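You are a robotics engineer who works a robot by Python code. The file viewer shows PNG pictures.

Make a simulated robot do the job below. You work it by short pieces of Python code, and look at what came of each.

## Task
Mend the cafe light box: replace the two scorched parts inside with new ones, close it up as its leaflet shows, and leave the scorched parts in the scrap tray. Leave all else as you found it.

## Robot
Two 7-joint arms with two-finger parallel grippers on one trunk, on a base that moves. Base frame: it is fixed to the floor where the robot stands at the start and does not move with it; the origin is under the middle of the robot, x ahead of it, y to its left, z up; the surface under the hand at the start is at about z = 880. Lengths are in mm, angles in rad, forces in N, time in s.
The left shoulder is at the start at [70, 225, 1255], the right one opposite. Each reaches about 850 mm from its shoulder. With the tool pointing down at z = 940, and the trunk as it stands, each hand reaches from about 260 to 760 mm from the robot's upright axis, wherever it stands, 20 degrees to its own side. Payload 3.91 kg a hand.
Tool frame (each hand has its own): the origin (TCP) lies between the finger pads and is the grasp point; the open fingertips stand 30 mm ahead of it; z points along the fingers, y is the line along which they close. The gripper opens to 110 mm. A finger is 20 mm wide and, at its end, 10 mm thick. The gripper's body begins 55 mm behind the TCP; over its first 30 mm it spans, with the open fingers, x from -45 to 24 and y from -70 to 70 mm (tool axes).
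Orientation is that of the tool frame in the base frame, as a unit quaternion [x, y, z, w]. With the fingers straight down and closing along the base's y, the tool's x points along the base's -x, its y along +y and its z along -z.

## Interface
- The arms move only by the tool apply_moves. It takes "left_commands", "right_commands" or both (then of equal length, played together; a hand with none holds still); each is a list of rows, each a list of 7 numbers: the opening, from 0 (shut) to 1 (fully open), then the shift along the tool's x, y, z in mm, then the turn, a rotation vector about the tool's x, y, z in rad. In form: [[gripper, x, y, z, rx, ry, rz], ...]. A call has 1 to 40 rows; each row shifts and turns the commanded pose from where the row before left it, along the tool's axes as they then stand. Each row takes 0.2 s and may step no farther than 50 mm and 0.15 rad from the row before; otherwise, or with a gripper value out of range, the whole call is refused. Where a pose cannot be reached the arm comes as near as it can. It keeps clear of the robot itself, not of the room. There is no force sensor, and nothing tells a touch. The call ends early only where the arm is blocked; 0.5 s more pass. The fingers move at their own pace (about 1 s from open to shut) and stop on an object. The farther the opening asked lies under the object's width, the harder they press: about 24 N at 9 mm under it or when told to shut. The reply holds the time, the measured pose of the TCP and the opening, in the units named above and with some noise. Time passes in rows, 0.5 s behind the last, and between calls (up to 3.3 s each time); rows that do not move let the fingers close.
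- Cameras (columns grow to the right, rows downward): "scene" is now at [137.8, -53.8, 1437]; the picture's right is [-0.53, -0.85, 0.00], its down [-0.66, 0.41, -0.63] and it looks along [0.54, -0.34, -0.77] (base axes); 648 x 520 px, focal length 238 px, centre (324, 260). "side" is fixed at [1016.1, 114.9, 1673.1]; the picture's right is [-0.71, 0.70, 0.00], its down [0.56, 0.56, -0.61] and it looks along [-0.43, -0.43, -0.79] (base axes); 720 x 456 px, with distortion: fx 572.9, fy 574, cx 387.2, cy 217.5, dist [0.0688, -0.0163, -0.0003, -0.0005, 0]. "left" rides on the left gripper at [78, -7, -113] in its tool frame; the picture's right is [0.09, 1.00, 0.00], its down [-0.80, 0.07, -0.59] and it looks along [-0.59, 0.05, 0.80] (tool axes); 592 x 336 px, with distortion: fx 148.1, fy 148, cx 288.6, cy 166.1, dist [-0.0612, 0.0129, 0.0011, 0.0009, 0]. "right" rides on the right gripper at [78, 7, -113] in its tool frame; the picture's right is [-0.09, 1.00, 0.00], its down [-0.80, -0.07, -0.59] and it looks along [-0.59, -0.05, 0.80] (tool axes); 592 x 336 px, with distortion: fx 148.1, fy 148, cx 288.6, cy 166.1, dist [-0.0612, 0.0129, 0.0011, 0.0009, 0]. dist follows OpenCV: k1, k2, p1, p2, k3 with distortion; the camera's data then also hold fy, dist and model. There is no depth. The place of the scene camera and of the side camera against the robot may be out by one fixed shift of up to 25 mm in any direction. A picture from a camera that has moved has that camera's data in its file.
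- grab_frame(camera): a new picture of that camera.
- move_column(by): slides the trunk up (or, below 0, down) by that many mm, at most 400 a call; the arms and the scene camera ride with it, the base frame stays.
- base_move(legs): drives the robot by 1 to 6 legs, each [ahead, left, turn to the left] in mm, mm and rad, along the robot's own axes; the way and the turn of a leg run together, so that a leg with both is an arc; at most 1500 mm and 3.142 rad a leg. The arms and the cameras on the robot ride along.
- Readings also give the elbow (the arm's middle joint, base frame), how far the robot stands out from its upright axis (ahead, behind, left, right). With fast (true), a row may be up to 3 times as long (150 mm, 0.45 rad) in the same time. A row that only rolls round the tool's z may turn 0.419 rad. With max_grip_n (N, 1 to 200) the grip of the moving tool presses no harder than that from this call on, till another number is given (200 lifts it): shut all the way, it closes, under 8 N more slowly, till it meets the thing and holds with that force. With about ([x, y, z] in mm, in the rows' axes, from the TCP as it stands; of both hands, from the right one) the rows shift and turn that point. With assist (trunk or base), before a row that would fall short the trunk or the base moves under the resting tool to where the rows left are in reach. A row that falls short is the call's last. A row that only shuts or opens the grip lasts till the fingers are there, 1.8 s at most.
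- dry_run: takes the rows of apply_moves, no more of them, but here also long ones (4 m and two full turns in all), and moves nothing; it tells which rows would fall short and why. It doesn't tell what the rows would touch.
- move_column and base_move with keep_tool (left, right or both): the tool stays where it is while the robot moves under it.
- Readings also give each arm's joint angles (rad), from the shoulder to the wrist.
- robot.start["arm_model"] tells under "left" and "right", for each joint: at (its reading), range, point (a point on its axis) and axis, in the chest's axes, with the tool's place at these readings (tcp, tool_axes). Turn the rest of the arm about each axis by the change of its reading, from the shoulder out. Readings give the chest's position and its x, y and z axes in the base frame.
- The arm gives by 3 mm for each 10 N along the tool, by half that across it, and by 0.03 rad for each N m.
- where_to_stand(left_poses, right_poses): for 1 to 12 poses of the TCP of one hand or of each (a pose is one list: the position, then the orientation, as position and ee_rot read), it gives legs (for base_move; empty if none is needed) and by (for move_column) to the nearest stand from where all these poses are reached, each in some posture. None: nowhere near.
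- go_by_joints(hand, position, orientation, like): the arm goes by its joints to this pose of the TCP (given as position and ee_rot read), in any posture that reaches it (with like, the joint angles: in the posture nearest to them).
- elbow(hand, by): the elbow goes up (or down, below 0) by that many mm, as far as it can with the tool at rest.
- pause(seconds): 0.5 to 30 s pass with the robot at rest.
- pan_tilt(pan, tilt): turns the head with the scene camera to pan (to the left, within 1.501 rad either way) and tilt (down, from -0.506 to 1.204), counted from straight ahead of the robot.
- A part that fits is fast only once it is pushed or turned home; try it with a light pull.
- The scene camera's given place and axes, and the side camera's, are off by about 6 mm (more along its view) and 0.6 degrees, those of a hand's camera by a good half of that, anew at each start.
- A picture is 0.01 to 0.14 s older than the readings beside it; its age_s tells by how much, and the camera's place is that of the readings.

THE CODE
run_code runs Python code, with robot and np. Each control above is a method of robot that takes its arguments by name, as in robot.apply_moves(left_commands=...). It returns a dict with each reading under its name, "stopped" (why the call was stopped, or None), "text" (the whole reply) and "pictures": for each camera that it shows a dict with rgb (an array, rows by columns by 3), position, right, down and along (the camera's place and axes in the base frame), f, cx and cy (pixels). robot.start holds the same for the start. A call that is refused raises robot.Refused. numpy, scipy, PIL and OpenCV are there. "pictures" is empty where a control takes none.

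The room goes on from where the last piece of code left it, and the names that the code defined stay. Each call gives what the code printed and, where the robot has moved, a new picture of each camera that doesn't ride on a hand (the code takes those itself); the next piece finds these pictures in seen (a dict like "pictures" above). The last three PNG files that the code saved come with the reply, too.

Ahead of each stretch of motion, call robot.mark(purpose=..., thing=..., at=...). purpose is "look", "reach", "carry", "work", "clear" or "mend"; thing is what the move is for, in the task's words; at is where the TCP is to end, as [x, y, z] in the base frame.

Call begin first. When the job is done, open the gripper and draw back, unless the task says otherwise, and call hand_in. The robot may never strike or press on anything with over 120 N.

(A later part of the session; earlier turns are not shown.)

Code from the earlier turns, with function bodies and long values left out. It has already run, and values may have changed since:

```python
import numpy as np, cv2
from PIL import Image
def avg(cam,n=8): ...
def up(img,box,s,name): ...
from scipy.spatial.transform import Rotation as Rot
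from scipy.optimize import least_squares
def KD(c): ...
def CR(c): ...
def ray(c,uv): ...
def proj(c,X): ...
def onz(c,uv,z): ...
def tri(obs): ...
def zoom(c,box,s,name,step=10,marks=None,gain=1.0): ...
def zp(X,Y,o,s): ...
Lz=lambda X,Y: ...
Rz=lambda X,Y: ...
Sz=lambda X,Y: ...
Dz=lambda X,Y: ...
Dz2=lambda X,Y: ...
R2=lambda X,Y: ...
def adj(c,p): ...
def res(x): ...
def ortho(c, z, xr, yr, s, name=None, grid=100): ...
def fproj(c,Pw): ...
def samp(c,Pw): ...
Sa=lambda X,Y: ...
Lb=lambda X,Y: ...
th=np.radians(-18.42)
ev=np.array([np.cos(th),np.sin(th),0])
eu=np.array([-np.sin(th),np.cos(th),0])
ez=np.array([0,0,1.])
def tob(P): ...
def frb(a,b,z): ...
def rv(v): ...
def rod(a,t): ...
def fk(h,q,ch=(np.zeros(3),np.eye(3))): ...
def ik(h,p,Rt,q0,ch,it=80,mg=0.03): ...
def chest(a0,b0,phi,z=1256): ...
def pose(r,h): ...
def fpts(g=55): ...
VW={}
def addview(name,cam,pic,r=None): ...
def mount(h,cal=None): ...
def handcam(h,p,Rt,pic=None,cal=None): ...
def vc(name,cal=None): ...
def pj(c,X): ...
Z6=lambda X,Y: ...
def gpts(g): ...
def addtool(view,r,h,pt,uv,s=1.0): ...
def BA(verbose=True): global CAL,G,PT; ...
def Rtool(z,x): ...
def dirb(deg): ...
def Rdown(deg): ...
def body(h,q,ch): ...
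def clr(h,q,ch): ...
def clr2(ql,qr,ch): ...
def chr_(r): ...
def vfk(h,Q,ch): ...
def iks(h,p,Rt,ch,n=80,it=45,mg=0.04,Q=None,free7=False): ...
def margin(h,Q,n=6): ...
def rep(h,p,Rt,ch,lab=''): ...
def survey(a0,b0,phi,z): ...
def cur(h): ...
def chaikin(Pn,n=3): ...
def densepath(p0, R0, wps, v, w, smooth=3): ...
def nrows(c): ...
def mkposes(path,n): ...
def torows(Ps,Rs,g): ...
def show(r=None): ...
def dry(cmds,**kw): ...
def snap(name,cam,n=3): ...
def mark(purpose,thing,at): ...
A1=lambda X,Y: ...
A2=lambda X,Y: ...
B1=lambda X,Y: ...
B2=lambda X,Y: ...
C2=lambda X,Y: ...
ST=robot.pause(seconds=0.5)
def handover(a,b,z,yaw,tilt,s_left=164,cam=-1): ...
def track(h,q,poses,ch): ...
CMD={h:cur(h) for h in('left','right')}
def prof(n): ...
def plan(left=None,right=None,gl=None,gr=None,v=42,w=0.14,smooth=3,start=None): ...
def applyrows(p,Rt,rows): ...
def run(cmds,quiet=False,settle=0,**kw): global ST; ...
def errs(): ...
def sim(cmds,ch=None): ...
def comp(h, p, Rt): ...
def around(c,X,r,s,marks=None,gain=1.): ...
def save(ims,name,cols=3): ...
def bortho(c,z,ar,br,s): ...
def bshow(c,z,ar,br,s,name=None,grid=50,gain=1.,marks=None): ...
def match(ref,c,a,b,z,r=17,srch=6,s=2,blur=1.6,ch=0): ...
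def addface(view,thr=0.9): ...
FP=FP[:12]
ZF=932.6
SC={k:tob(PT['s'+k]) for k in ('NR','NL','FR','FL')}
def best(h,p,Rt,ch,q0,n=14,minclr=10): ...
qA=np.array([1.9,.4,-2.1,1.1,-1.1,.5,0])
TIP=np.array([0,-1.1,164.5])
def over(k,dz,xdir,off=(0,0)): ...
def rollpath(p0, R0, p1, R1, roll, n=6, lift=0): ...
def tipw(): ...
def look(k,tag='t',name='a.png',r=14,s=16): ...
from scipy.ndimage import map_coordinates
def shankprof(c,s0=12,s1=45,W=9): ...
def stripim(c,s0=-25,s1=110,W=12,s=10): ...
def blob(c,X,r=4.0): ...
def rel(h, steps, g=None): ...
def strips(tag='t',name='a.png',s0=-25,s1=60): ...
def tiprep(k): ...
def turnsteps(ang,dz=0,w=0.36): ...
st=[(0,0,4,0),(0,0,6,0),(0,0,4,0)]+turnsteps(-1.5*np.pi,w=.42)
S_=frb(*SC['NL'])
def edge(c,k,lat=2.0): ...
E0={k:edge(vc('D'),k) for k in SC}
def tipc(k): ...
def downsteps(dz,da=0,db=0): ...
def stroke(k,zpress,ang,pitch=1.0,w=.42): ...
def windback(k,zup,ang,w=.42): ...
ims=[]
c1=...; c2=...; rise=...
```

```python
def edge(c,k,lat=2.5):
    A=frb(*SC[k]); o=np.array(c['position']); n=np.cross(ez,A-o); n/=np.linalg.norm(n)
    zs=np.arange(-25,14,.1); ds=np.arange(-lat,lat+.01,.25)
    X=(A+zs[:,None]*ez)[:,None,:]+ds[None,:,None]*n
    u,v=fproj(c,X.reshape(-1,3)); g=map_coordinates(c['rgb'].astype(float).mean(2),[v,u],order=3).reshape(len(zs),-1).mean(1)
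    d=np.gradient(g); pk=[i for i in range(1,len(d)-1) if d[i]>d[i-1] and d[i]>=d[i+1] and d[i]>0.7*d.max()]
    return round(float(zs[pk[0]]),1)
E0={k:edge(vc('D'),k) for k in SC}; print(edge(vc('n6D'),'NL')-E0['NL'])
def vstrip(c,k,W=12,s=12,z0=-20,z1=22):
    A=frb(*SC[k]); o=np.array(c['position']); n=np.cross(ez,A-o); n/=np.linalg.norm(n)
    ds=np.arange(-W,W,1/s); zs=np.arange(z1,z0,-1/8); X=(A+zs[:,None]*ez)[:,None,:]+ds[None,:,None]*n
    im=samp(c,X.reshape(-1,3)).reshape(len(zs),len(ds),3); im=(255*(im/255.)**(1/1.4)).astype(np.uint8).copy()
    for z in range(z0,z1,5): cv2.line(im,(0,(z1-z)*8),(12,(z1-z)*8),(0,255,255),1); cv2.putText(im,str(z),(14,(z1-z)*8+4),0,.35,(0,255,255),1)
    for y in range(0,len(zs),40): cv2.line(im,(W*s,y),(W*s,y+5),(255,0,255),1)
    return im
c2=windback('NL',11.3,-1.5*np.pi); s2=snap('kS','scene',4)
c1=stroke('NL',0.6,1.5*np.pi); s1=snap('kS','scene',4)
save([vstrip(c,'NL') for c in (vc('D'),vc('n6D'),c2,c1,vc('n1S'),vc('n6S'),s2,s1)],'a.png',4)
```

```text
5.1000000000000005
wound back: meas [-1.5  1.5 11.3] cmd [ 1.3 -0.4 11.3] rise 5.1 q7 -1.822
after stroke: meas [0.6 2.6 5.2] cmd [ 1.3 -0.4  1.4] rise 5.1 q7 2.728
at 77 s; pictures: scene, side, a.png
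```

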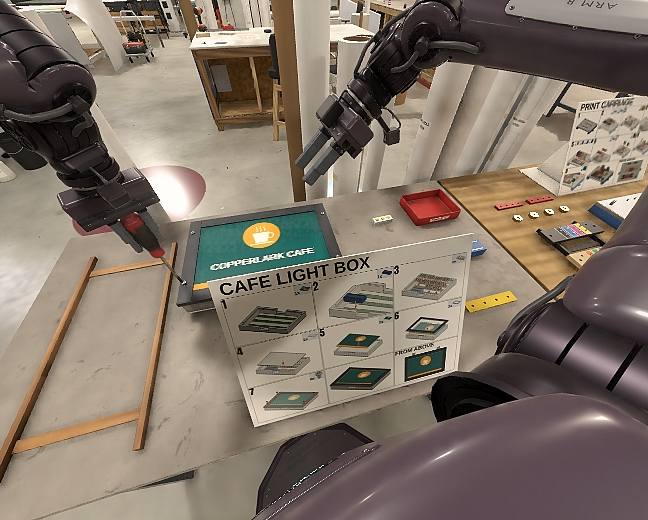

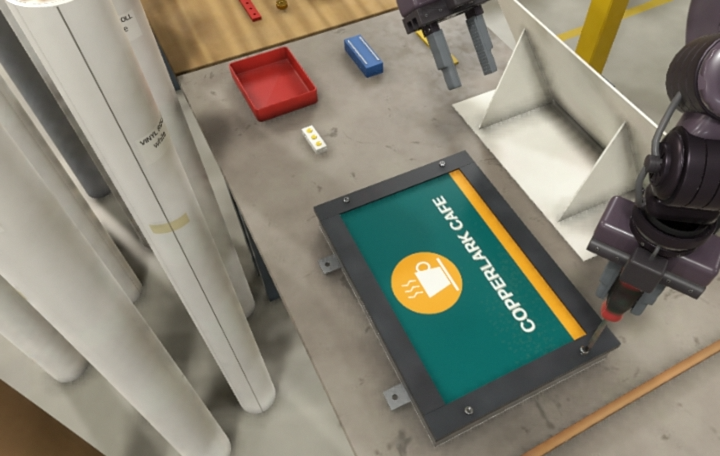

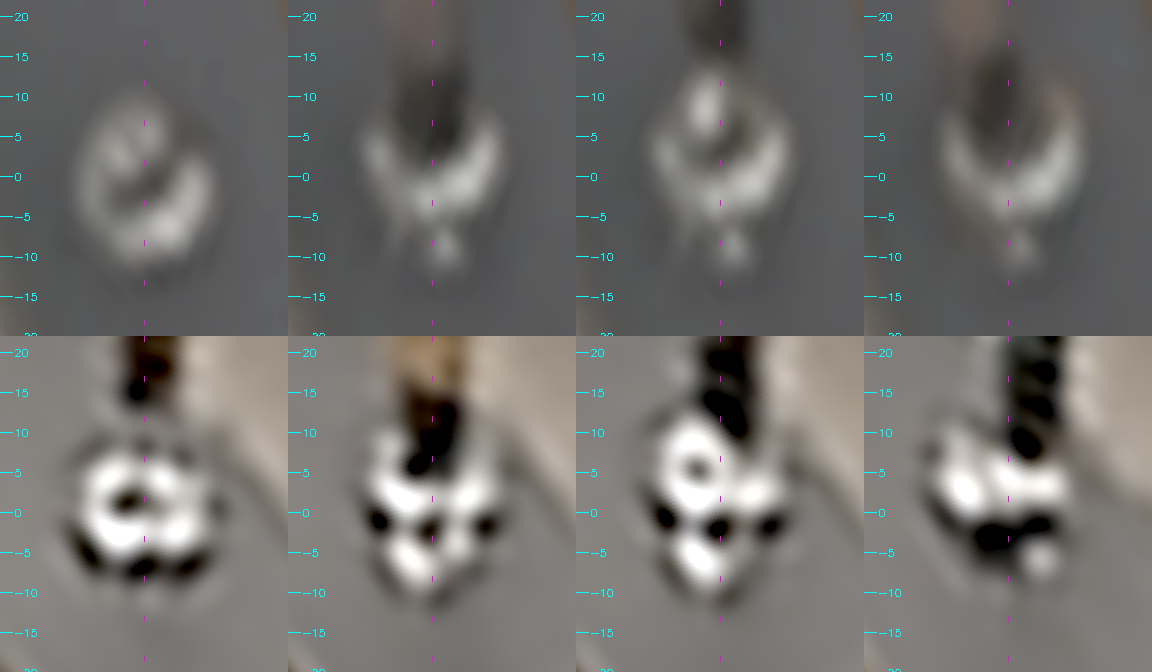

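```python
AIM={'NL':np.array([0.,0.])}
def stroke(k,zpress,ang,pitch=1.0,w=.42,gain=.85):
    dz=zpress-tipc(k)[2]; e=(AIM[k]-(tob(tipw())-SC[k])[:2])*gain
    st=[(e[0]*.7,e[1]*.7,dz*.15,0),(e[0]*.3,e[1]*.3,dz*.35,0),(0,0,dz*.3,0),(0,0,dz*.2,0)]
    run(rel('left',st+turnsteps(ang,dz=pitch*ang/2/np.pi,w=w)),fast=True,quiet=True)
    cd=snap('kD','side',8); print('after stroke: meas',(tob(tipw())-SC[k]).round(1),'cmd',tipc(k).round(1),'rise',round(edge(cd,k)-E0[k],1),'q7',ST['left_joint angles'][6]); return cd
mark('work','screw',CMD['left'][0])
c2=windback('NL',11.5,-1.5*np.pi); s2=snap('kS','scene',4); strips('n7','b.png')
c1=stroke('NL',0.8,1.5*np.pi); s1=snap('kS','scene',4)
save([vstrip(c,'NL') for c in (vc('D'),vc('n6D'),c2,c1,vc('n1S'),vc('n6S'),s2,s1)],'a.png',4)
```

```text
wound back: meas [-0.5  0.2 12.5] cmd [ 1.3 -0.4 11.5] rise 5.0 q7 -1.843
strip right = [0.81 0.59 0.  ]
strip right = [-0.43  0.9   0.  ]
strip right = [ 0.55 -0.84 -0.  ]
after stroke: meas [0.7 0.3 3.5] cmd [ 1.7 -0.5  1.6] rise 5.7 q7 2.726
at 85 s; pictures: scene, side, b.png, a.png
```

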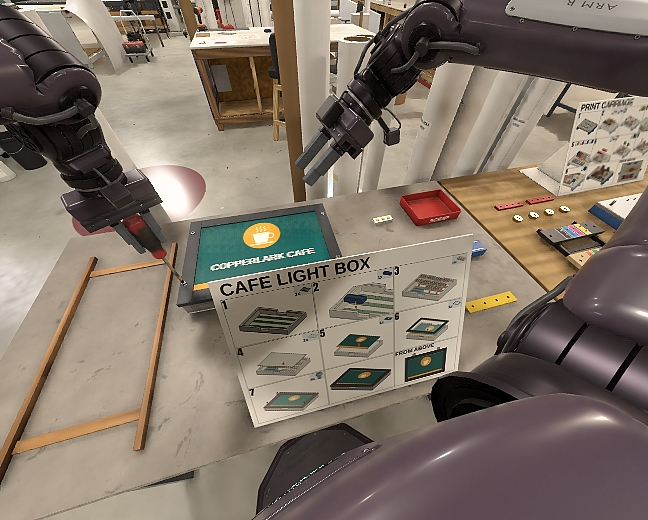

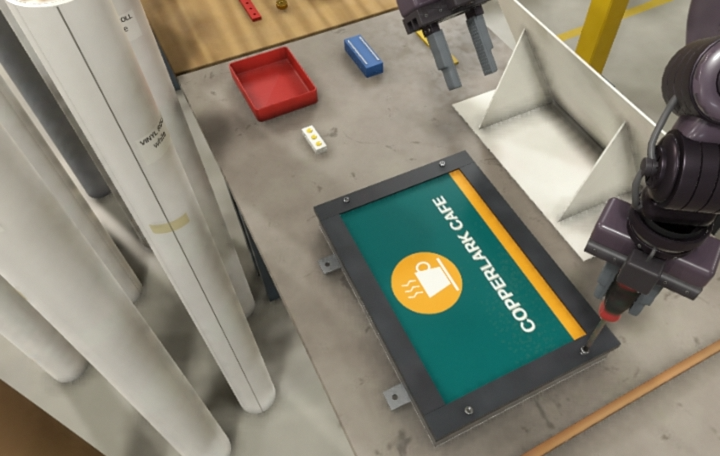

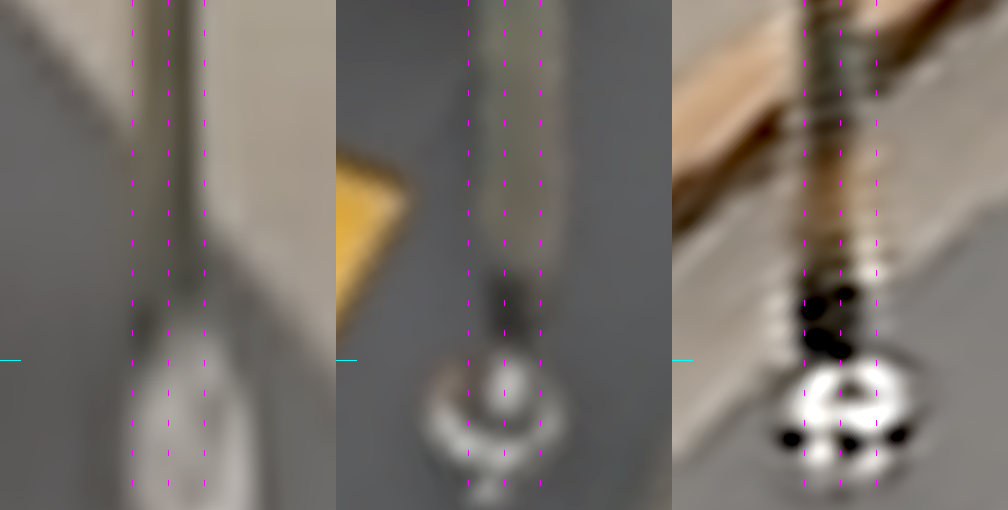

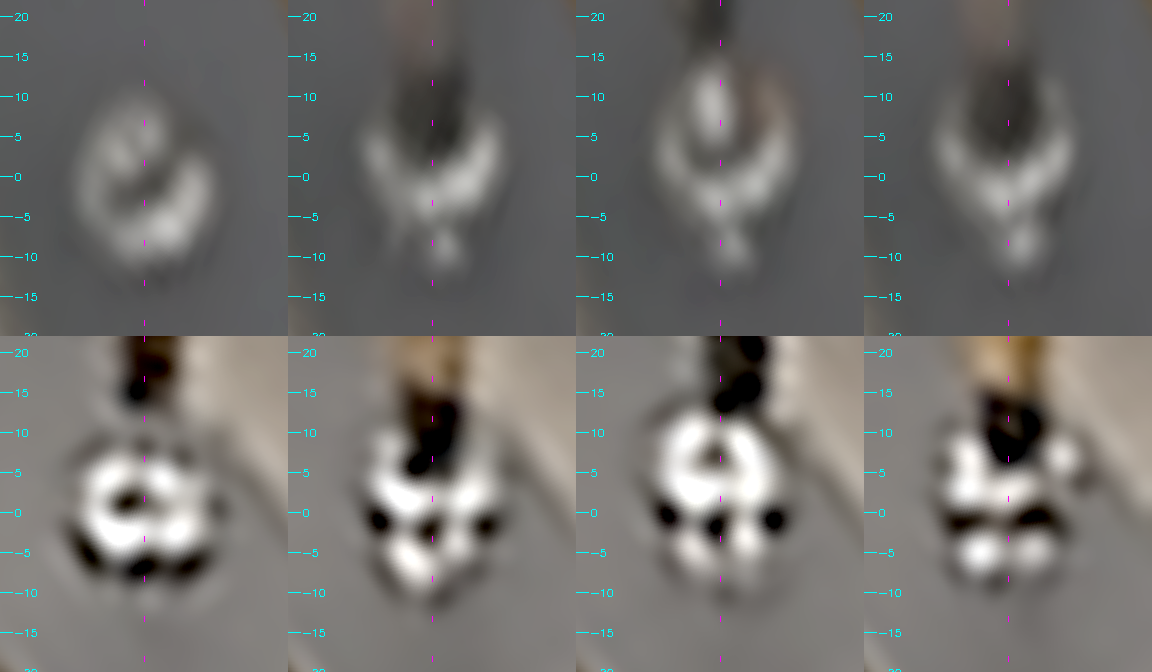

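```python
def findhead(c,k,rise,R=5.5,srch=6,show_=False,occl=True):
    S_=SC[k]+[0,0,rise-0.5]; s=4; W=16
    im=bortho(c,S_[2],(S_[0]-W,S_[0]+W),(S_[1]-W,S_[1]+W),s); g=im.astype(float).mean(2)
    o=tob(c['position'])-S_; away=np.arctan2(-o[1],-o[0])
    angs=away+np.radians(np.arange(55 if occl else 0,306 if occl else 360,8))
    da=np.arange(-srch,srch+.01,.2); A,B=np.meshgrid(da,da,indexing='ij')
    def ring(r): return map_coordinates(g,[(W-(A[...,None]+r*np.cos(angs)))*s,(W-(B[...,None]+r*np.sin(angs)))*s],order=1)
    d=ring(R-1.1)-ring(R+1.1); sc=(np.sign(d)*np.sqrt(np.abs(d))).mean(-1)
    i,j=np.unravel_index(sc.argmax(),sc.shape); out=np.array([da[i],da[j]])
    if show_:
        im=cv2.resize(im,None,fx=2.5,fy=2.5,interpolation=cv2.INTER_CUBIC); cv2.circle(im,(int((W-out[1])*10),int((W-out[0])*10)),int(R*10),(255,0,255),1); return out,sc.max(),im
    return out,sc.max()
ims=[]
for n,rs_ in (('n1L',0),('n2L',0),('n3L',.2),('n4L',.7),('n5L',.7),('n6L',5),('n7L',5)):
    o,sc,im=findhead(vc(n),'NL',rs_,show_=True); ims.append(im); v=VW[n]; t=tob(v['p']+v['R']@TIP)-SC['NL']
    e=o-t[:2]; print(n,o.round(1),round(sc,1),'screw-tip',e.round(1),'in tool',(v['R'].T@(e[0]*ev+e[1]*eu)).round(1))
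save(ims,'a.png',4)
```

```text
n1L [1.4 1. ] 9.3 screw-tip [1.2 0.6] in tool [-0.7 -1.2  0. ]
n2L [0.4 1.4] 8.0 screw-tip [0.2 1.6] in tool [-1.6 -0.  -0. ]
n3L [-0.6  0.6] 7.3 screw-tip [0.1 0.3] in tool [ 0.1 -0.3  0. ]
n4L [1.  1.4] 8.5 screw-tip [0.9 1. ] in tool [-1.2  0.4  0. ]
n5L [0.8 1.8] 6.8 screw-tip [0.7 0.8] in tool [-0.3 -1.   0. ]
n6L [ 0.8 -0.6] 4.6 screw-tip [0.9 0.7] in tool [-1.1  0.1  0. ]
n7L [2.2 0. ] 7.9 screw-tip [ 2.7 -0.2] in tool [ 1.6 -2.2  0. ]
at 85 s; pictures: a.png
```

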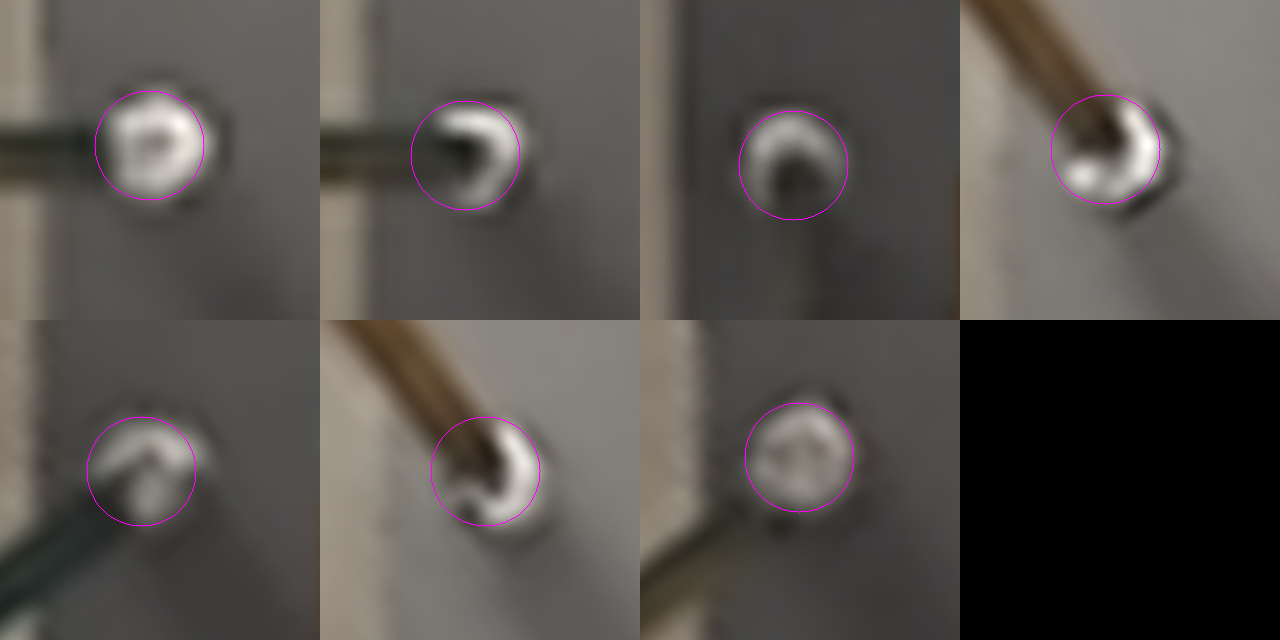

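```python
BIAS=np.array([-0.95,0.0,0.])
def visoff(k,rise):
    c=snap('kL','left',4); o,sc=findhead(c,k,rise); e=o-(tob(tipw())-SC[k])[:2]; b=cur('left')[1]@BIAS
    return e-np.array([b@ev,b@eu]),sc
def stroke(k,zpress,ang,rise,pitch=1.0,w=.42,gain=.85):
    dz=zpress-tipc(k)[2]; e0,sc=visoff(k,rise); e=e0*gain
    if sc<3.5 or np.abs(e0).max()>6.5: e=(np.array([-.8,0])*0+AIM.get(k,np.zeros(2))-(tob(tipw())-SC[k])[:2])*gain; print('  weak head fit',sc)
    st=[(e[0]*.7,e[1]*.7,dz*.15,0),(e[0]*.3,e[1]*.3,dz*.35,0),(0,0,dz*.3,0),(0,0,dz*.2,0)]
    run(rel('left',st+turnsteps(ang,dz=pitch*ang/2/np.pi,w=w)),fast=True,quiet=True)
    cd=snap('kD','side',8); e1,sc1=visoff(k,rise+pitch*ang/2/np.pi)
    print(f'{k} corr',e0.round(1),'%.1f'%sc,'| after: off',e1.round(1),'meas',(tob(tipw())-SC[k]).round(1),'cmd',tipc(k).round(1),'rise',round(edge(cd,k)-E0[k],1),'q7',ST['left_joint angles'][6],'yawerr %.3f'%(Rot.from_matrix(cur('left')[1]@CMD['left'][1].T).as_rotvec()[2])); return cd
def windback(k,zup,ang,w=.42):
    dz=zup-tipc(k)[2]
    run(rel('left',[(0,0,dz*.45,0),(0,0,dz*.55,0)]+turnsteps(ang,w=w)),fast=True,quiet=True)
    cd=snap('kD','side',8); print('   wound back: rise',round(edge(cd,k)-E0[k],1)); return cd
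rise=5.7; ims=[]
for i in range(3):
    c2=windback('NL',6.3+rise,-1.5*np.pi); r2=edge(c2,'NL')-E0['NL']; ims.append(vstrip(c2,'NL'))
    if abs(r2-rise)>0.6: print('moved on lift',r2); break
    c1=stroke('NL',-4.5+rise,1.5*np.pi,rise); r1=edge(c1,'NL')-E0['NL']; ims.append(vstrip(c1,'NL'))
    inc=r1-rise; rise=r1
    if not 0.35<inc<1.3: print('changed',inc); break
save(ims,'b.png',4); strips('n8');
```

```text
wound back: rise 5.5
NL corr [ 2.2 -0.7] 7.6 | after: off [-0.8 -0.5] meas [0.7 0.6 4.3] cmd [ 3.6 -1.2  2. ] rise 4.6 q7 2.721 yawerr -0.000
changed -1.0999999999999996
strip right = [ 0.59 -0.81  0.  ]
strip right = [-0.42  0.91 -0.  ]
strip right = [ 0.55 -0.84  0.  ]
at 93 s; pictures: scene, side, b.png, a.png
```

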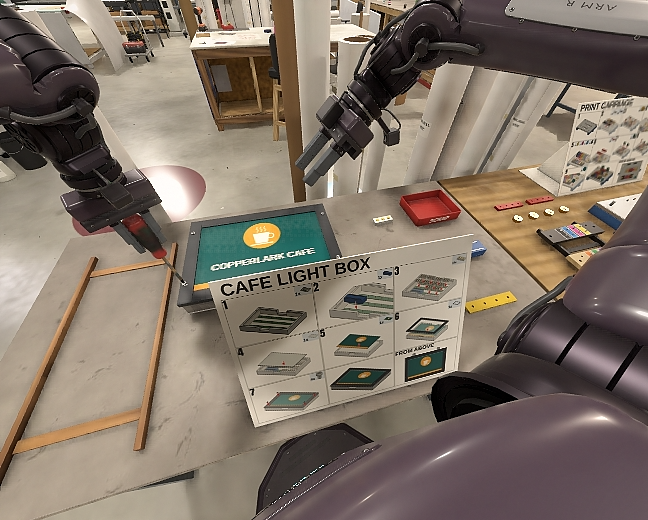

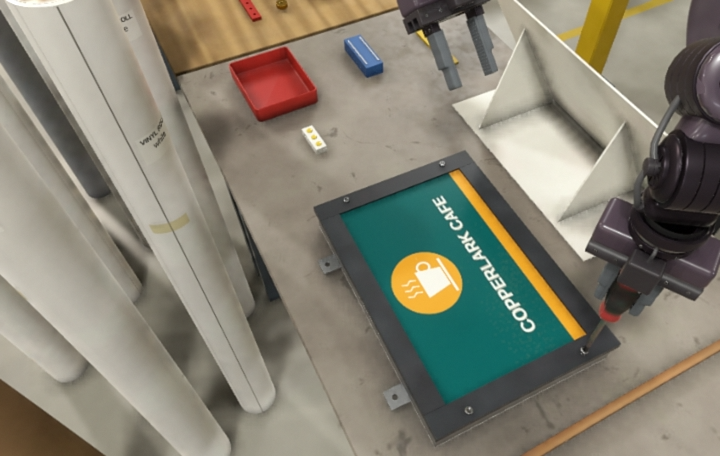

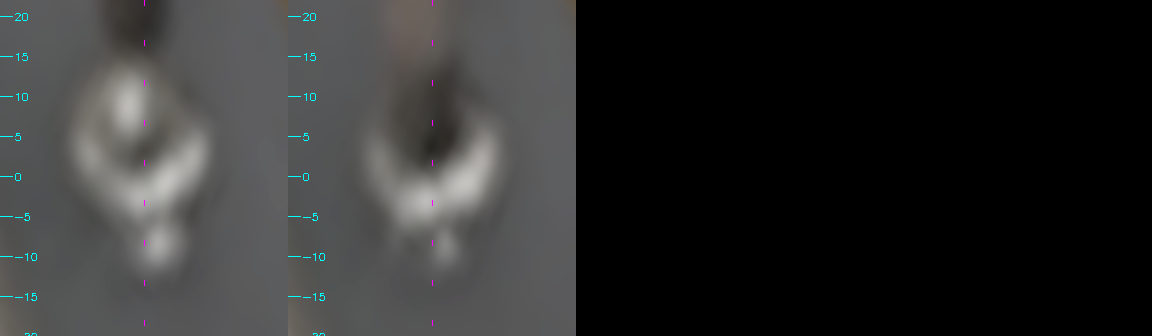

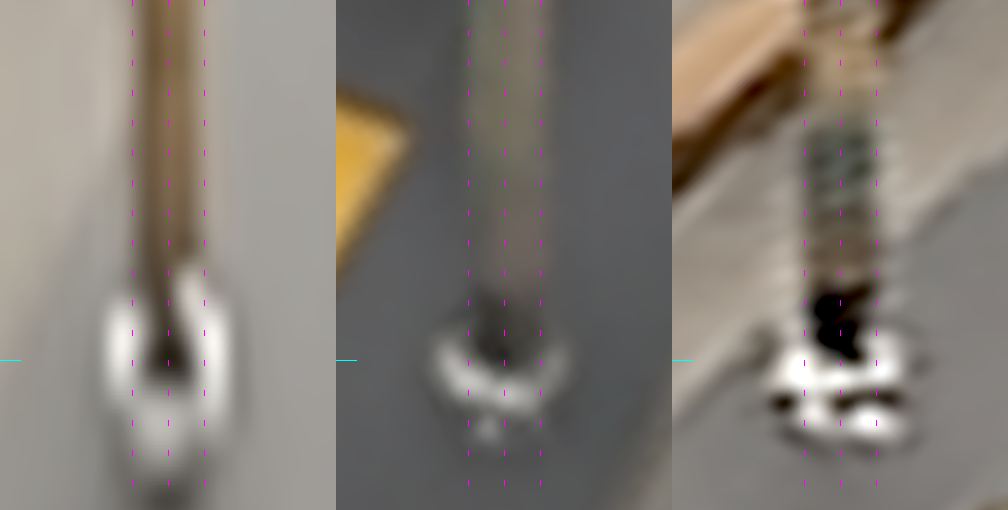

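```python
ref=vc('n4L'); ims=[]
for n,rs_ in (('n4L',.7),('n6L',4.6),('n8L',5.5)):
    c=vc(n); d=[match(ref,c,a,b,ZF,r=12,ch=0) for a,b in ((-100,166),(-48,125),(-48,90))]
    o,sc=findhead(c,'NL',rs_); print(n,[(x[0].round(1),round(x[1],2)) for x in d],'head',o.round(1),'rel',(o-d[0][0]).round(1))
    ims.append(bshow(c,ZF+3,(-125,-65),(155,215),7,None,10))
for n in ('n4D','n6D','n8D'): ims.append(bshow(vc(n),ZF+3,(-125,-65),(155,215),7,None,10,gain=1.3))
save(ims,'a.png',3)
```

```text
n4L [(array([-0. ,  0.1]), 1.0), (array([ 0., -0.]), 1.0), (array([ 0., -0.]), 1.0)] head [1.  1.4] rel [1.  1.3]
n6L [(array([-0.7, -1.4]), 1.0), (array([-0.5, -1.7]), 0.99), (array([-0.5, -1.8]), 0.99)] head [ 1.  -0.4] rel [1.7 1. ]
n8L [(array([-0.2,  0.3]), 1.0), (array([-0.1,  0. ]), 1.0), (array([-0.2, -0.1]), 0.99)] head [1.  0.8] rel [1.2 0.5]
at 93 s; pictures: a.png
```

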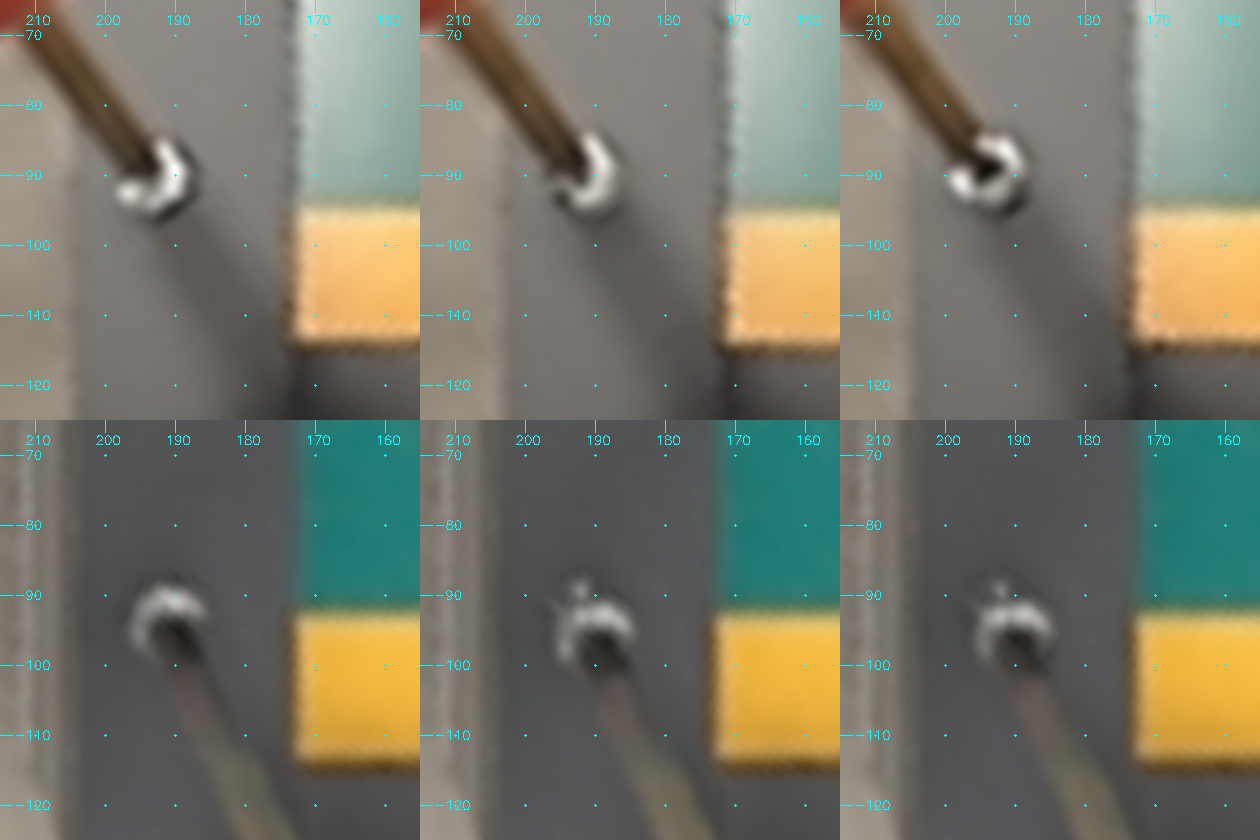

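```python
cD=vc('D4'); u1=zp(1136,738,(400,0),4); u2=zp(1243,797,(400,0),4)
f=lambda x: np.r_[pj(cD,[x[0],-x[2],x[1]])-u1,pj(cD,[x[0],x[2],x[1]])-u2]
s=least_squares(f,[0,800,30]); print(s.x,s.fun)
zoom(vc('n8D'),(600,0,720,280),4,'a.png',20,gain=2.0)
zoom(vc('D4'),(600,0,720,280),4,'b.png',20,gain=2.0)
zoom(vc('S6'),(200,340,560,520),4,'c.png',20,gain=1.8)
for uv in ((300,436),(345,424),(372,443),(262,480)): print([onz(vc('S6'),uv,z).round(0) for z in (200,300)])
```

```text
[-55.91  675.431  30.558] [ 0.073 -0.13  -0.072  0.127]
[array([242.,  -9., 200.]), array([235., -13., 300.])]
[array([ 178., -190.,  200.]), array([ 175., -180.,  300.])]
[array([  67., -247.,  200.]), array([  74., -232.,  300.])]
[array([200., 177., 200.]), array([195., 157., 300.])]
at 93 s; pictures: a.png, b.png, c.png
```

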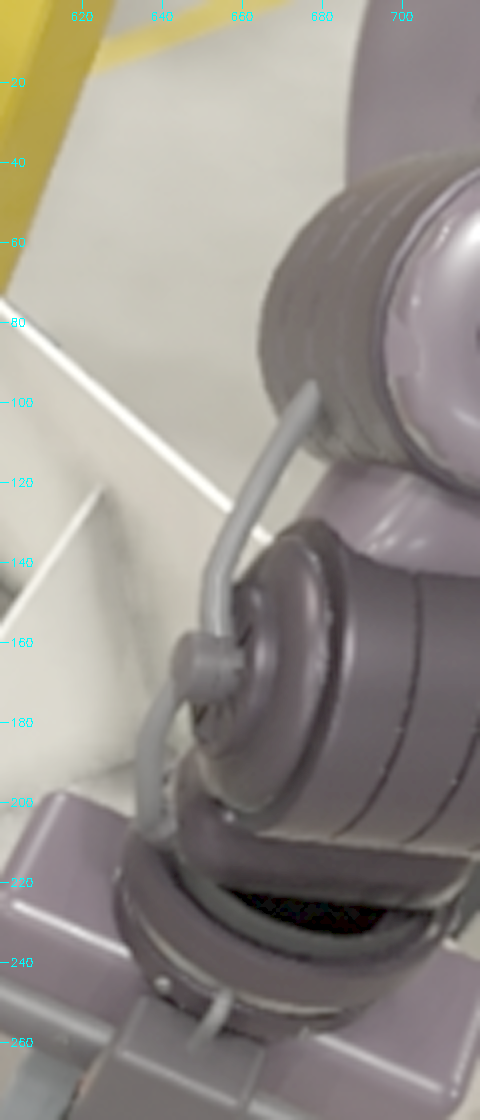

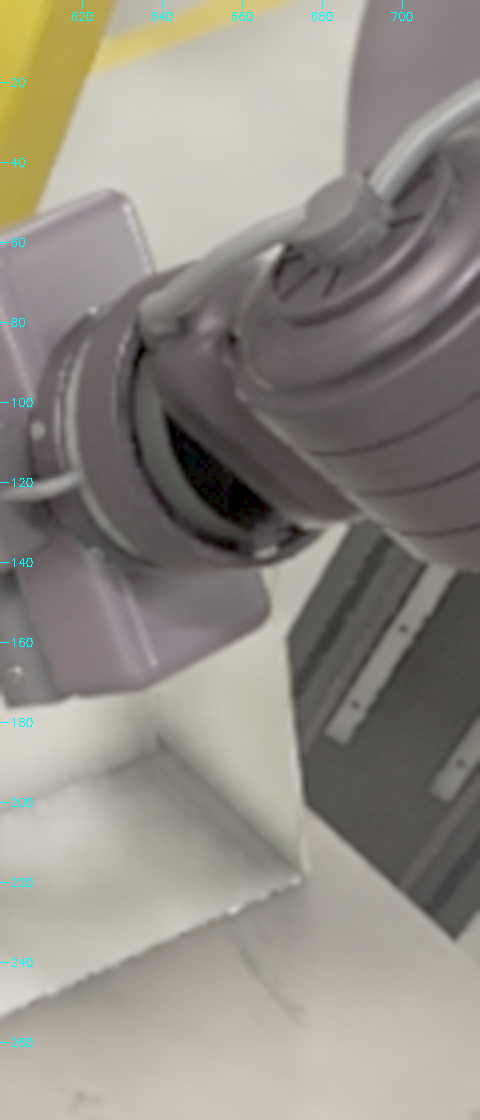

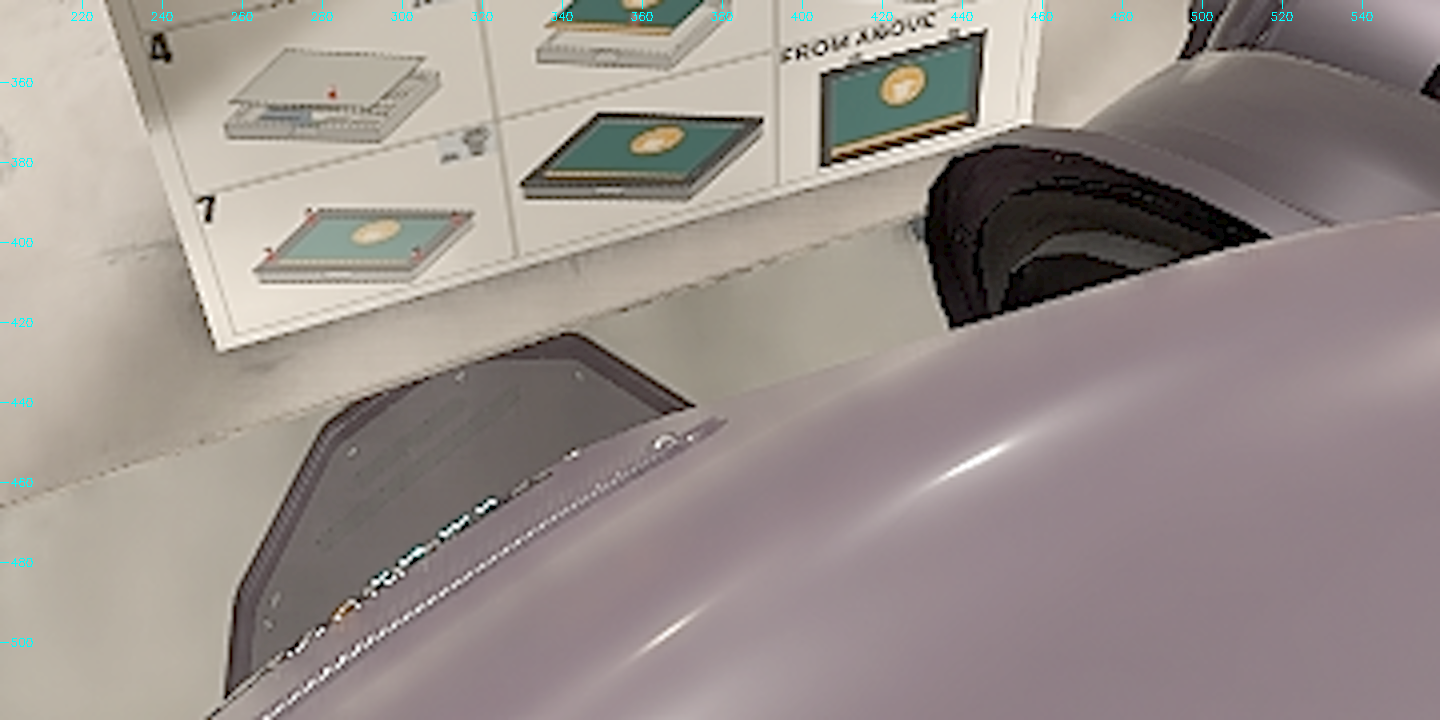

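```python
qAR=np.array([1.7,.4,-2.1,1.1,-1.0,.4,1.])
def ev_(a0,b0,phi,z):
    ch=chest(a0,b0,np.radians(phi),z); o=[]
    for k in ('NL','FL','FR','NR'): o.append(best('left',frb(*SC[k][:2],1102),Rdown(phi),ch,qA)[0])
    for h,p,x in (('right',frb(-22,-321,914),-95),('right',frb(-2,-188,962),180),('left',frb(-2,188,962),180),('left',frb(135,0,950),90),('right',frb(-135,0,950),-90)):
        m,q=best(h,p,Rdown(x),ch,qA if h=='left' else qAR); o.append(m)
    print(a0,b0,phi,z,np.round(o,2))
for a0 in (-540,-510):
  for phi in (5,-5,-15):
    for b0 in (-160,-100,-40):
      ev_(a0,b0,phi,1380)
```

```text
-540 -160 5 1380 [ 0.25  0.1  -1.    0.32  0.48  0.43  0.42 -1.    0.17]
-540 -100 5 1380 [ 0.3   0.18 -1.    0.16  0.49  0.41  0.42 -1.    0.34]
-540 -40 5 1380 [ 0.32  0.27 -1.   -1.    0.45  0.4   0.43 -1.    0.44]
-540 -160 -5 1380 [ 0.1   0.1   0.2   0.41  0.45  0.31  0.43 -1.   -1.  ]
-540 -100 -5 1380 [ 0.2   0.15 -1.    0.37  0.47  0.42  0.41 -1.    0.15]
-540 -40 -5 1380 [ 0.25  0.26 -1.    0.2   0.45  0.42  0.38 -1.    0.32]
-540 -160 -15 1380 [ 0.04  0.15  0.31  0.4   0.39  0.04  0.41  0.42 -1.  ]
-540 -100 -15 1380 [-1.    0.18  0.29  0.42  0.44  0.19  0.42  0.39 -1.  ]
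-540 -40 -15 1380 [ 0.13  0.18 -1.    0.4   0.43  0.33  0.43  0.33  0.11]
-510 -160 5 1380 [ 0.24  0.16 -1.    0.35  0.48  0.44  0.42 -1.    0.19]
-510 -100 5 1380 [ 0.27  0.29 -1.    0.2   0.49  0.39  0.42 -1.    0.34]
-510 -40 5 1380 [ 0.32  0.3  -1.   -1.    0.46  0.4   0.43 -1.    0.44]
-510 -160 -5 1380 [ 0.08  0.15  0.32  0.41  0.47  0.37  0.43  0.39 -1.  ]
-510 -100 -5 1380 [0.17 0.22 0.08 0.38 0.47 0.43 0.42 0.35 0.17]
-510 -40 -5 1380 [ 0.24  0.28 -1.    0.22  0.46  0.41  0.39  0.04  0.34]
-510 -160 -15 1380 [ 0.13  0.18  0.34  0.4   0.45  0.13  0.4   0.42 -1.  ]
-510 -100 -15 1380 [ 0.04  0.21  0.33  0.42  0.44  0.29  0.42  0.43 -1.  ]
-510 -40 -15 1380 [0.07 0.24 0.2  0.4  0.45 0.42 0.43 0.41 0.15]
at 93 s; pictures: none, as the robot has not moved
```

```python
def sync():
    for h in CMD: CMD[h]=cur(h)
def leg_to(a,b,phi):
    x,y,hd=ST['robot x, y, heading']; T=frb(a,b,0); t=th+np.radians(phi)-hd
    d=rv([0,0,-hd])@np.array([T[0]-x,T[1]-y,0])
    V=np.eye(2) if abs(t)<1e-4 else np.array([[np.sin(t),-(1-np.cos(t))],[1-np.cos(t),np.sin(t)]])/t
    l=np.linalg.solve(V,d[:2]); return [float(l[0]),float(l[1]),float(t)]
mark('clear','screwdriver',cur('left')[0]+ez*124)
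ST=robot.move_column(by=124); sync(); show()
cd=snap('kD','side',8); print('rise',edge(cd,'NL')-E0['NL']); Image.fromarray(vstrip(cd,'NL')).save('a.png')
l=leg_to(-512,-90,-10); print(l)
mark('carry','screwdriver',frb(83,-136,1228))
ST=robot.base_move(legs=[l]); sync(); print(ST['text']); show()
```

```text
left box [ -91.7  192.1 1232.3] z [ 0.002  0.001 -1.   ] xdir -148.6 gap 29.0 q [ 2.07  0.05 -2.14  1.05 -1.36  0.69  2.72] clr 219
right box [ -72.5 -136.4 1321.8] z [-0.064  0.704 -0.707] xdir -85.0 gap 46.5 q [-0.45  2.01  0.6   1.76 -0.8   0.92  1.16] clr 243
base [-639.2  -49.7] phi 18.4 chest z 1377.3 t 95.1 stopped None
rise 4.9
[125.17257073651771, -50.026770513746165, -0.49602257341678846]
clock: 97.4
left_position: [660.9, -314.7, 1230.4]
left_ee_rot: [0.138, 0.99, 0.001, 0.001]
left_finger_gap: 29.0
left_joint angles: [2.072, 0.051, -2.136, 1.051, -1.365, 0.689, 2.724]
left_elbow: [514.4, -43.4, 1512.1]
right_position: [432.3, -552.7, 1320.8]
right_ee_rot: [-0.375, 0.844, 0.157, 0.351]
right_finger_gap: 46.5
right_joint angles: [-0.454, 2.014, 0.595, 1.763, -0.799, 0.923, 1.166]
right_elbow: [1.7, -581.7, 1493.5]
trunk travel left (down, up): [-873.0, 67.0]
robot x, y, heading: [114.7, -78.4, -0.496]
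stands out: [646.0, 265.0, 299.0, 571.0]
chest position: [115.8, -85.4, 1377.2]
chest axes: [[0.8776, -0.4794, -0.0054], [0.4794, 0.8776, 0.0028], [0.0033, -0.0051, 1.0]]
head pan, tilt: [-0.557, 0.88]
left box [  89.4 -139.3 1230.4] z [ 0.002  0.002 -1.   ] xdir -177.5 gap 29.0 q [ 2.07  0.05 -2.14  1.05 -1.36  0.69  2.72] clr 212
right box [ -52.2 -437.3 1320.8] z [ 0.283  0.651 -0.705] xdir -113.7 gap 46.5 q [-0.45  2.01  0.6   1.76 -0.8   0.92  1.17] clr 252
base [-503.4  -87.7] phi -10.0 chest z 1377.2 t 97.4 stopped None
at 97 s; pictures: scene, side, a.png
```

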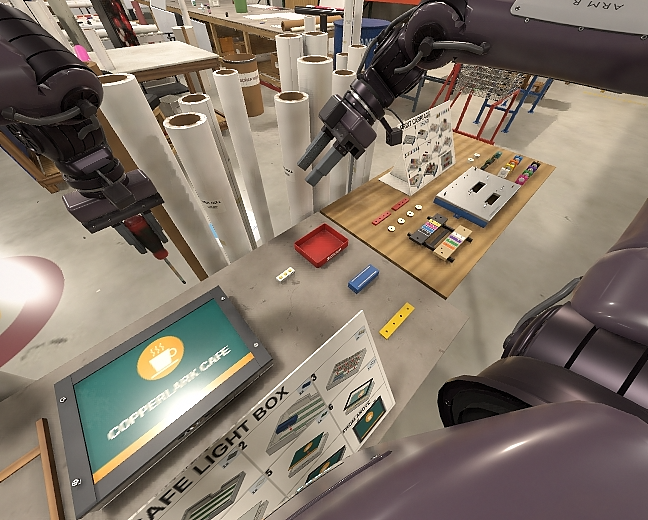

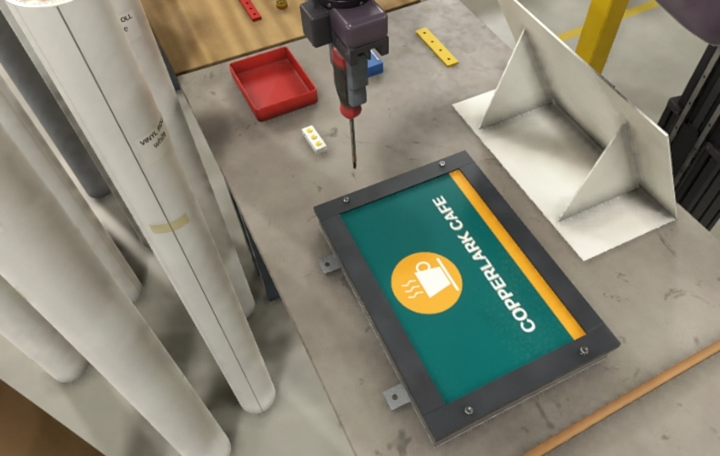

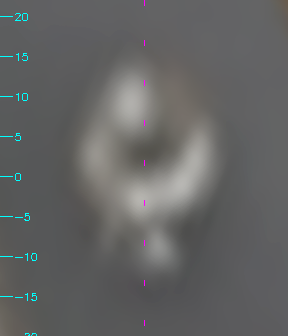

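```python
def faceoff(c,thr=.9):
    ref=vc('D'); out=[]
    for (a,b) in FP:
        d,sc=match(ref,c,a,b,ZF,srch=10)
        if sc>thr: out.append(np.r_[a,b,d])
    return np.array(out)
c=snap('b1L','left',4); print(faceoff(c).round(1))
p1,R1=over('FR',9,-115)
w=rollpath(*CMD['left'],p1,R1,5.2); c=plan(left=w,w=0.4,v=40); sim(c)
if dry(c,fast=True) and dry({'left_commands':c['left_commands']+[[0,0,0,12,0,0,0],[0,0,0,0,0,0,-2.6],[0,0,0,0,0,0,-2.6]]}):
    mark('carry','screwdriver',p1); r=run(c,fast=True,settle=1); print([l for l in r['text'].split('\n') if 'allow' in l])
    print(visoff('FR',0)); cl,cd,cs=strips('r1'); Image.fromarray(findhead(cl,'FR',0,show_=True)[2]).save('b.png')
```

```text
[[ -45.   118.     1.3    0.1]
 [ -45.    80.     1.     0.4]
 [ -45.    40.     0.9   -0.2]
 [ -45.     0.     1.1    0.1]
 [ -45.   -40.     0.8    0.1]
 [ -45.   -80.     0.7   -0. ]
 [ -45.  -118.     0.7    0.2]
 [  10.    30.     0.9   -0.3]
 [  10.   -25.     1.    -0.5]]
sim clearance {'left': 207, 'right': 252, 'both': 220, 'err': 0} [ 1.99 -0.19 -2.57  1.05 -0.71  0.85 -1.97] [-0.48  2.03  0.59  1.74 -0.78  0.93  1.16]
16 rows: every row is in reach
19 rows: every row is in reach
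left box [  86.  -188.7 1114. ] z [-0.    -0.006 -1.   ] xdir -114.7 gap 29.0 q [ 1.88 -0.1  -2.27  0.97 -1.09  0.66 -2.26] clr 203
right box [ -51.7 -435.4 1322.2] z [ 0.282  0.648 -0.708] xdir -113.6 gap 46.5 q [-0.46  2.01  0.6   1.76 -0.8   0.92  1.17] clr 253
base [-503.4  -87.7] phi -10.0 chest z 1378.1 t 101.0 stopped None
meas-cmd {'left': ([-0.5, 1.7, 1.1], [-6.0, 0.0, 6.0]), 'right': ([0.5, 1.9, 1.4], [-4.0, 1.0, 2.0])}
["left joints allow a turn about the tool's z of: [1.047, -5.585]"]
(array([ 1.987, -0.419]), np.float64(11.148397500002787))
strip right = [ 0.94 -0.34  0.  ]
strip right = [-0.94  0.34 -0.  ]
strip right = [-0.04 -1.    0.01]
at 101 s; pictures: scene, side, a.png, b.png
```

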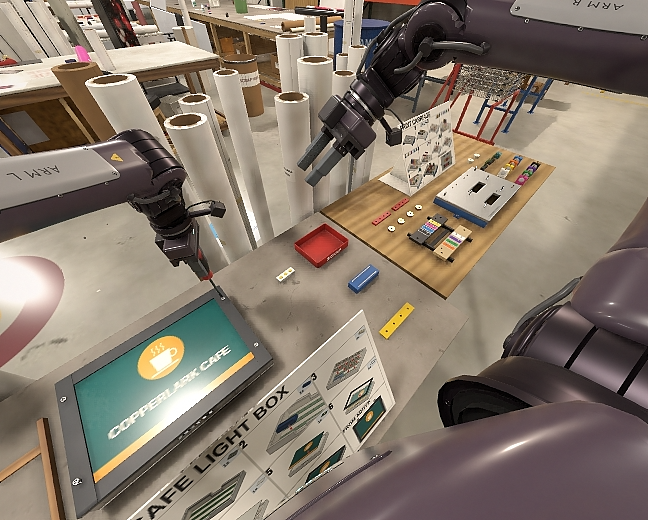

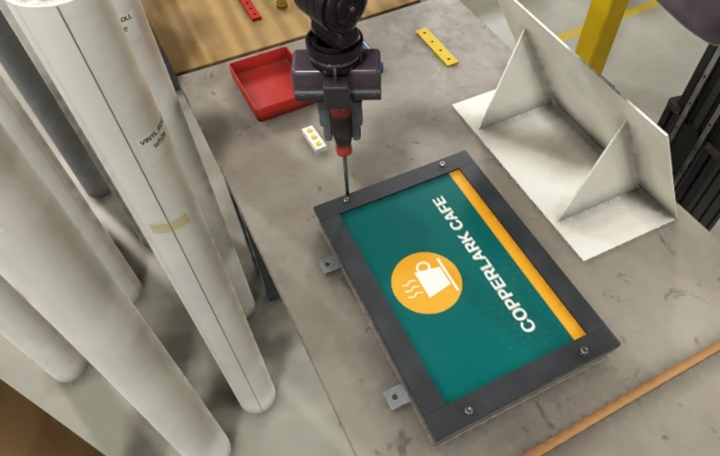

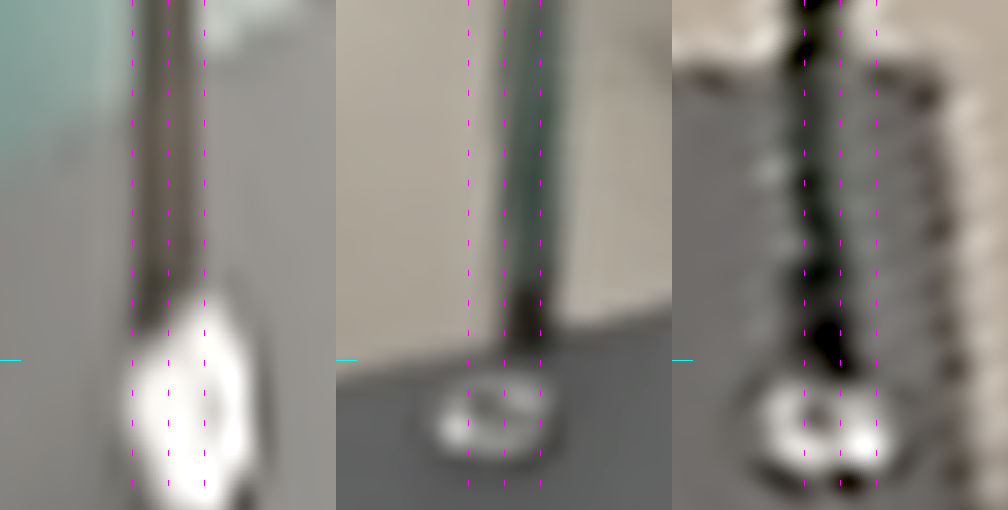

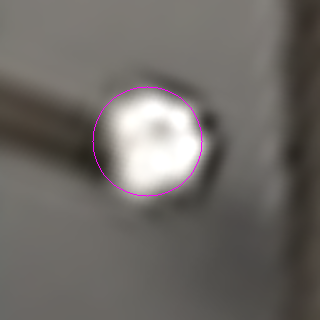

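```python
LOG={}
def stroke(k,zpress,ang,rise,pitch=1.0,w=.42,gain=.9):
    dz=zpress-tipc(k)[2]; e0,sc=visoff(k,rise); e=e0*gain
    if sc<3.5 or np.abs(e0).max()>6.5: raise RuntimeError(f'weak head fit {e0} {sc}')
    st=[(e[0]*.7,e[1]*.7,dz*.15,0),(e[0]*.3,e[1]*.3,dz*.35,0),(0,0,dz*.3,0),(0,0,dz*.2,0)]
    r=run(rel('left',st+turnsteps(ang,dz=pitch*ang/2/np.pi,w=w)),fast=True,quiet=True)
    if r['stopped']: raise RuntimeError('stopped')
    cd=snap('kD','side',8); e1,sc1=visoff(k,rise+pitch*ang/2/np.pi); rs_=edge(cd,k)-E0[k]
    ye=Rot.from_matrix(cur('left')[1]@CMD['left'][1].T).as_rotvec()[2]
    print(f'{k} corr',e0.round(1),'%.1f'%sc,'| after: off',e1.round(1),'%.1f'%sc1,'meas',(tob(tipw())-SC[k]).round(1),'cmd',tipc(k).round(1),'rise %.1f'%rs_,'q7',ST['left_joint angles'][6],'yawerr %.3f'%ye)
    LOG.setdefault(k,[]).append(dict(cd=cd,cl=vc('kL'),rise=rs_,off=e1,ye=ye)); return rs_,e1
def unscrew(k,n,rise=0.,first=None):
    for i in range(n):
        if i or first is None: windback(k,6.3+rise,-1.5*np.pi)
        ang=first if (i==0 and first) else 1.5*np.pi
        r1,e1=stroke(k,-4.5+rise,ang,rise); rise=min(5.0,rise+ang/2/np.pi)
        if np.linalg.norm(e1)>2.0 or abs(r1-rise)>1.2: print('check: expected',rise); break
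    save([vstrip(vc('D'),k)]+[vstrip(x['cd'],k) for x in LOG[k]],'a.png',4)
    return rise
mark('work','screw',CMD['left'][0]-ez*10)
rise=unscrew('FR',7,0,first=5.25)
```

```text
FR corr [ 2.  -0.4] 11.1 | after: off [0.3 0.3] 9.4 meas [-0.8 -0.4  0.1] cmd [ 1.8 -0.4 -3.7] rise 0.0 q7 2.716 yawerr 0.010
   wound back: rise 0.3
FR corr [-0.1 -1.2] 9.3 | after: off [0.2 0.1] 9.7 meas [-0.1 -0.2 -0.4] cmd [ 1.7 -1.5 -2.9] rise 0.6 q7 2.726 yawerr 0.006
   wound back: rise 1.5
FR corr [0.5 1.3] 8.6 | after: off [0.2 0.3] 9.9 meas [ 0.6 -1.   1. ] cmd [ 2.2 -0.3 -2.2] rise 1.7 q7 2.744 yawerr 0.006
   wound back: rise 1.8
FR corr [-0.3 -1.4] 8.8 | after: off [0.2 0.1] 9.8 meas [ 1.5 -0.8  2.3] cmd [ 1.9 -1.6 -1.4] rise 2.2 q7 2.758 yawerr 0.006
   wound back: rise 2.3
FR corr [-0.5  0.4] 9.2 | after: off [-0.1  0.2] 9.7 meas [-1.2  0.3  1.6] cmd [ 1.5 -1.2 -0.7] rise 2.6 q7 2.744 yawerr 0.004
check: expected 3.8355634512324506
at 138 s; pictures: scene, side, a.png
```

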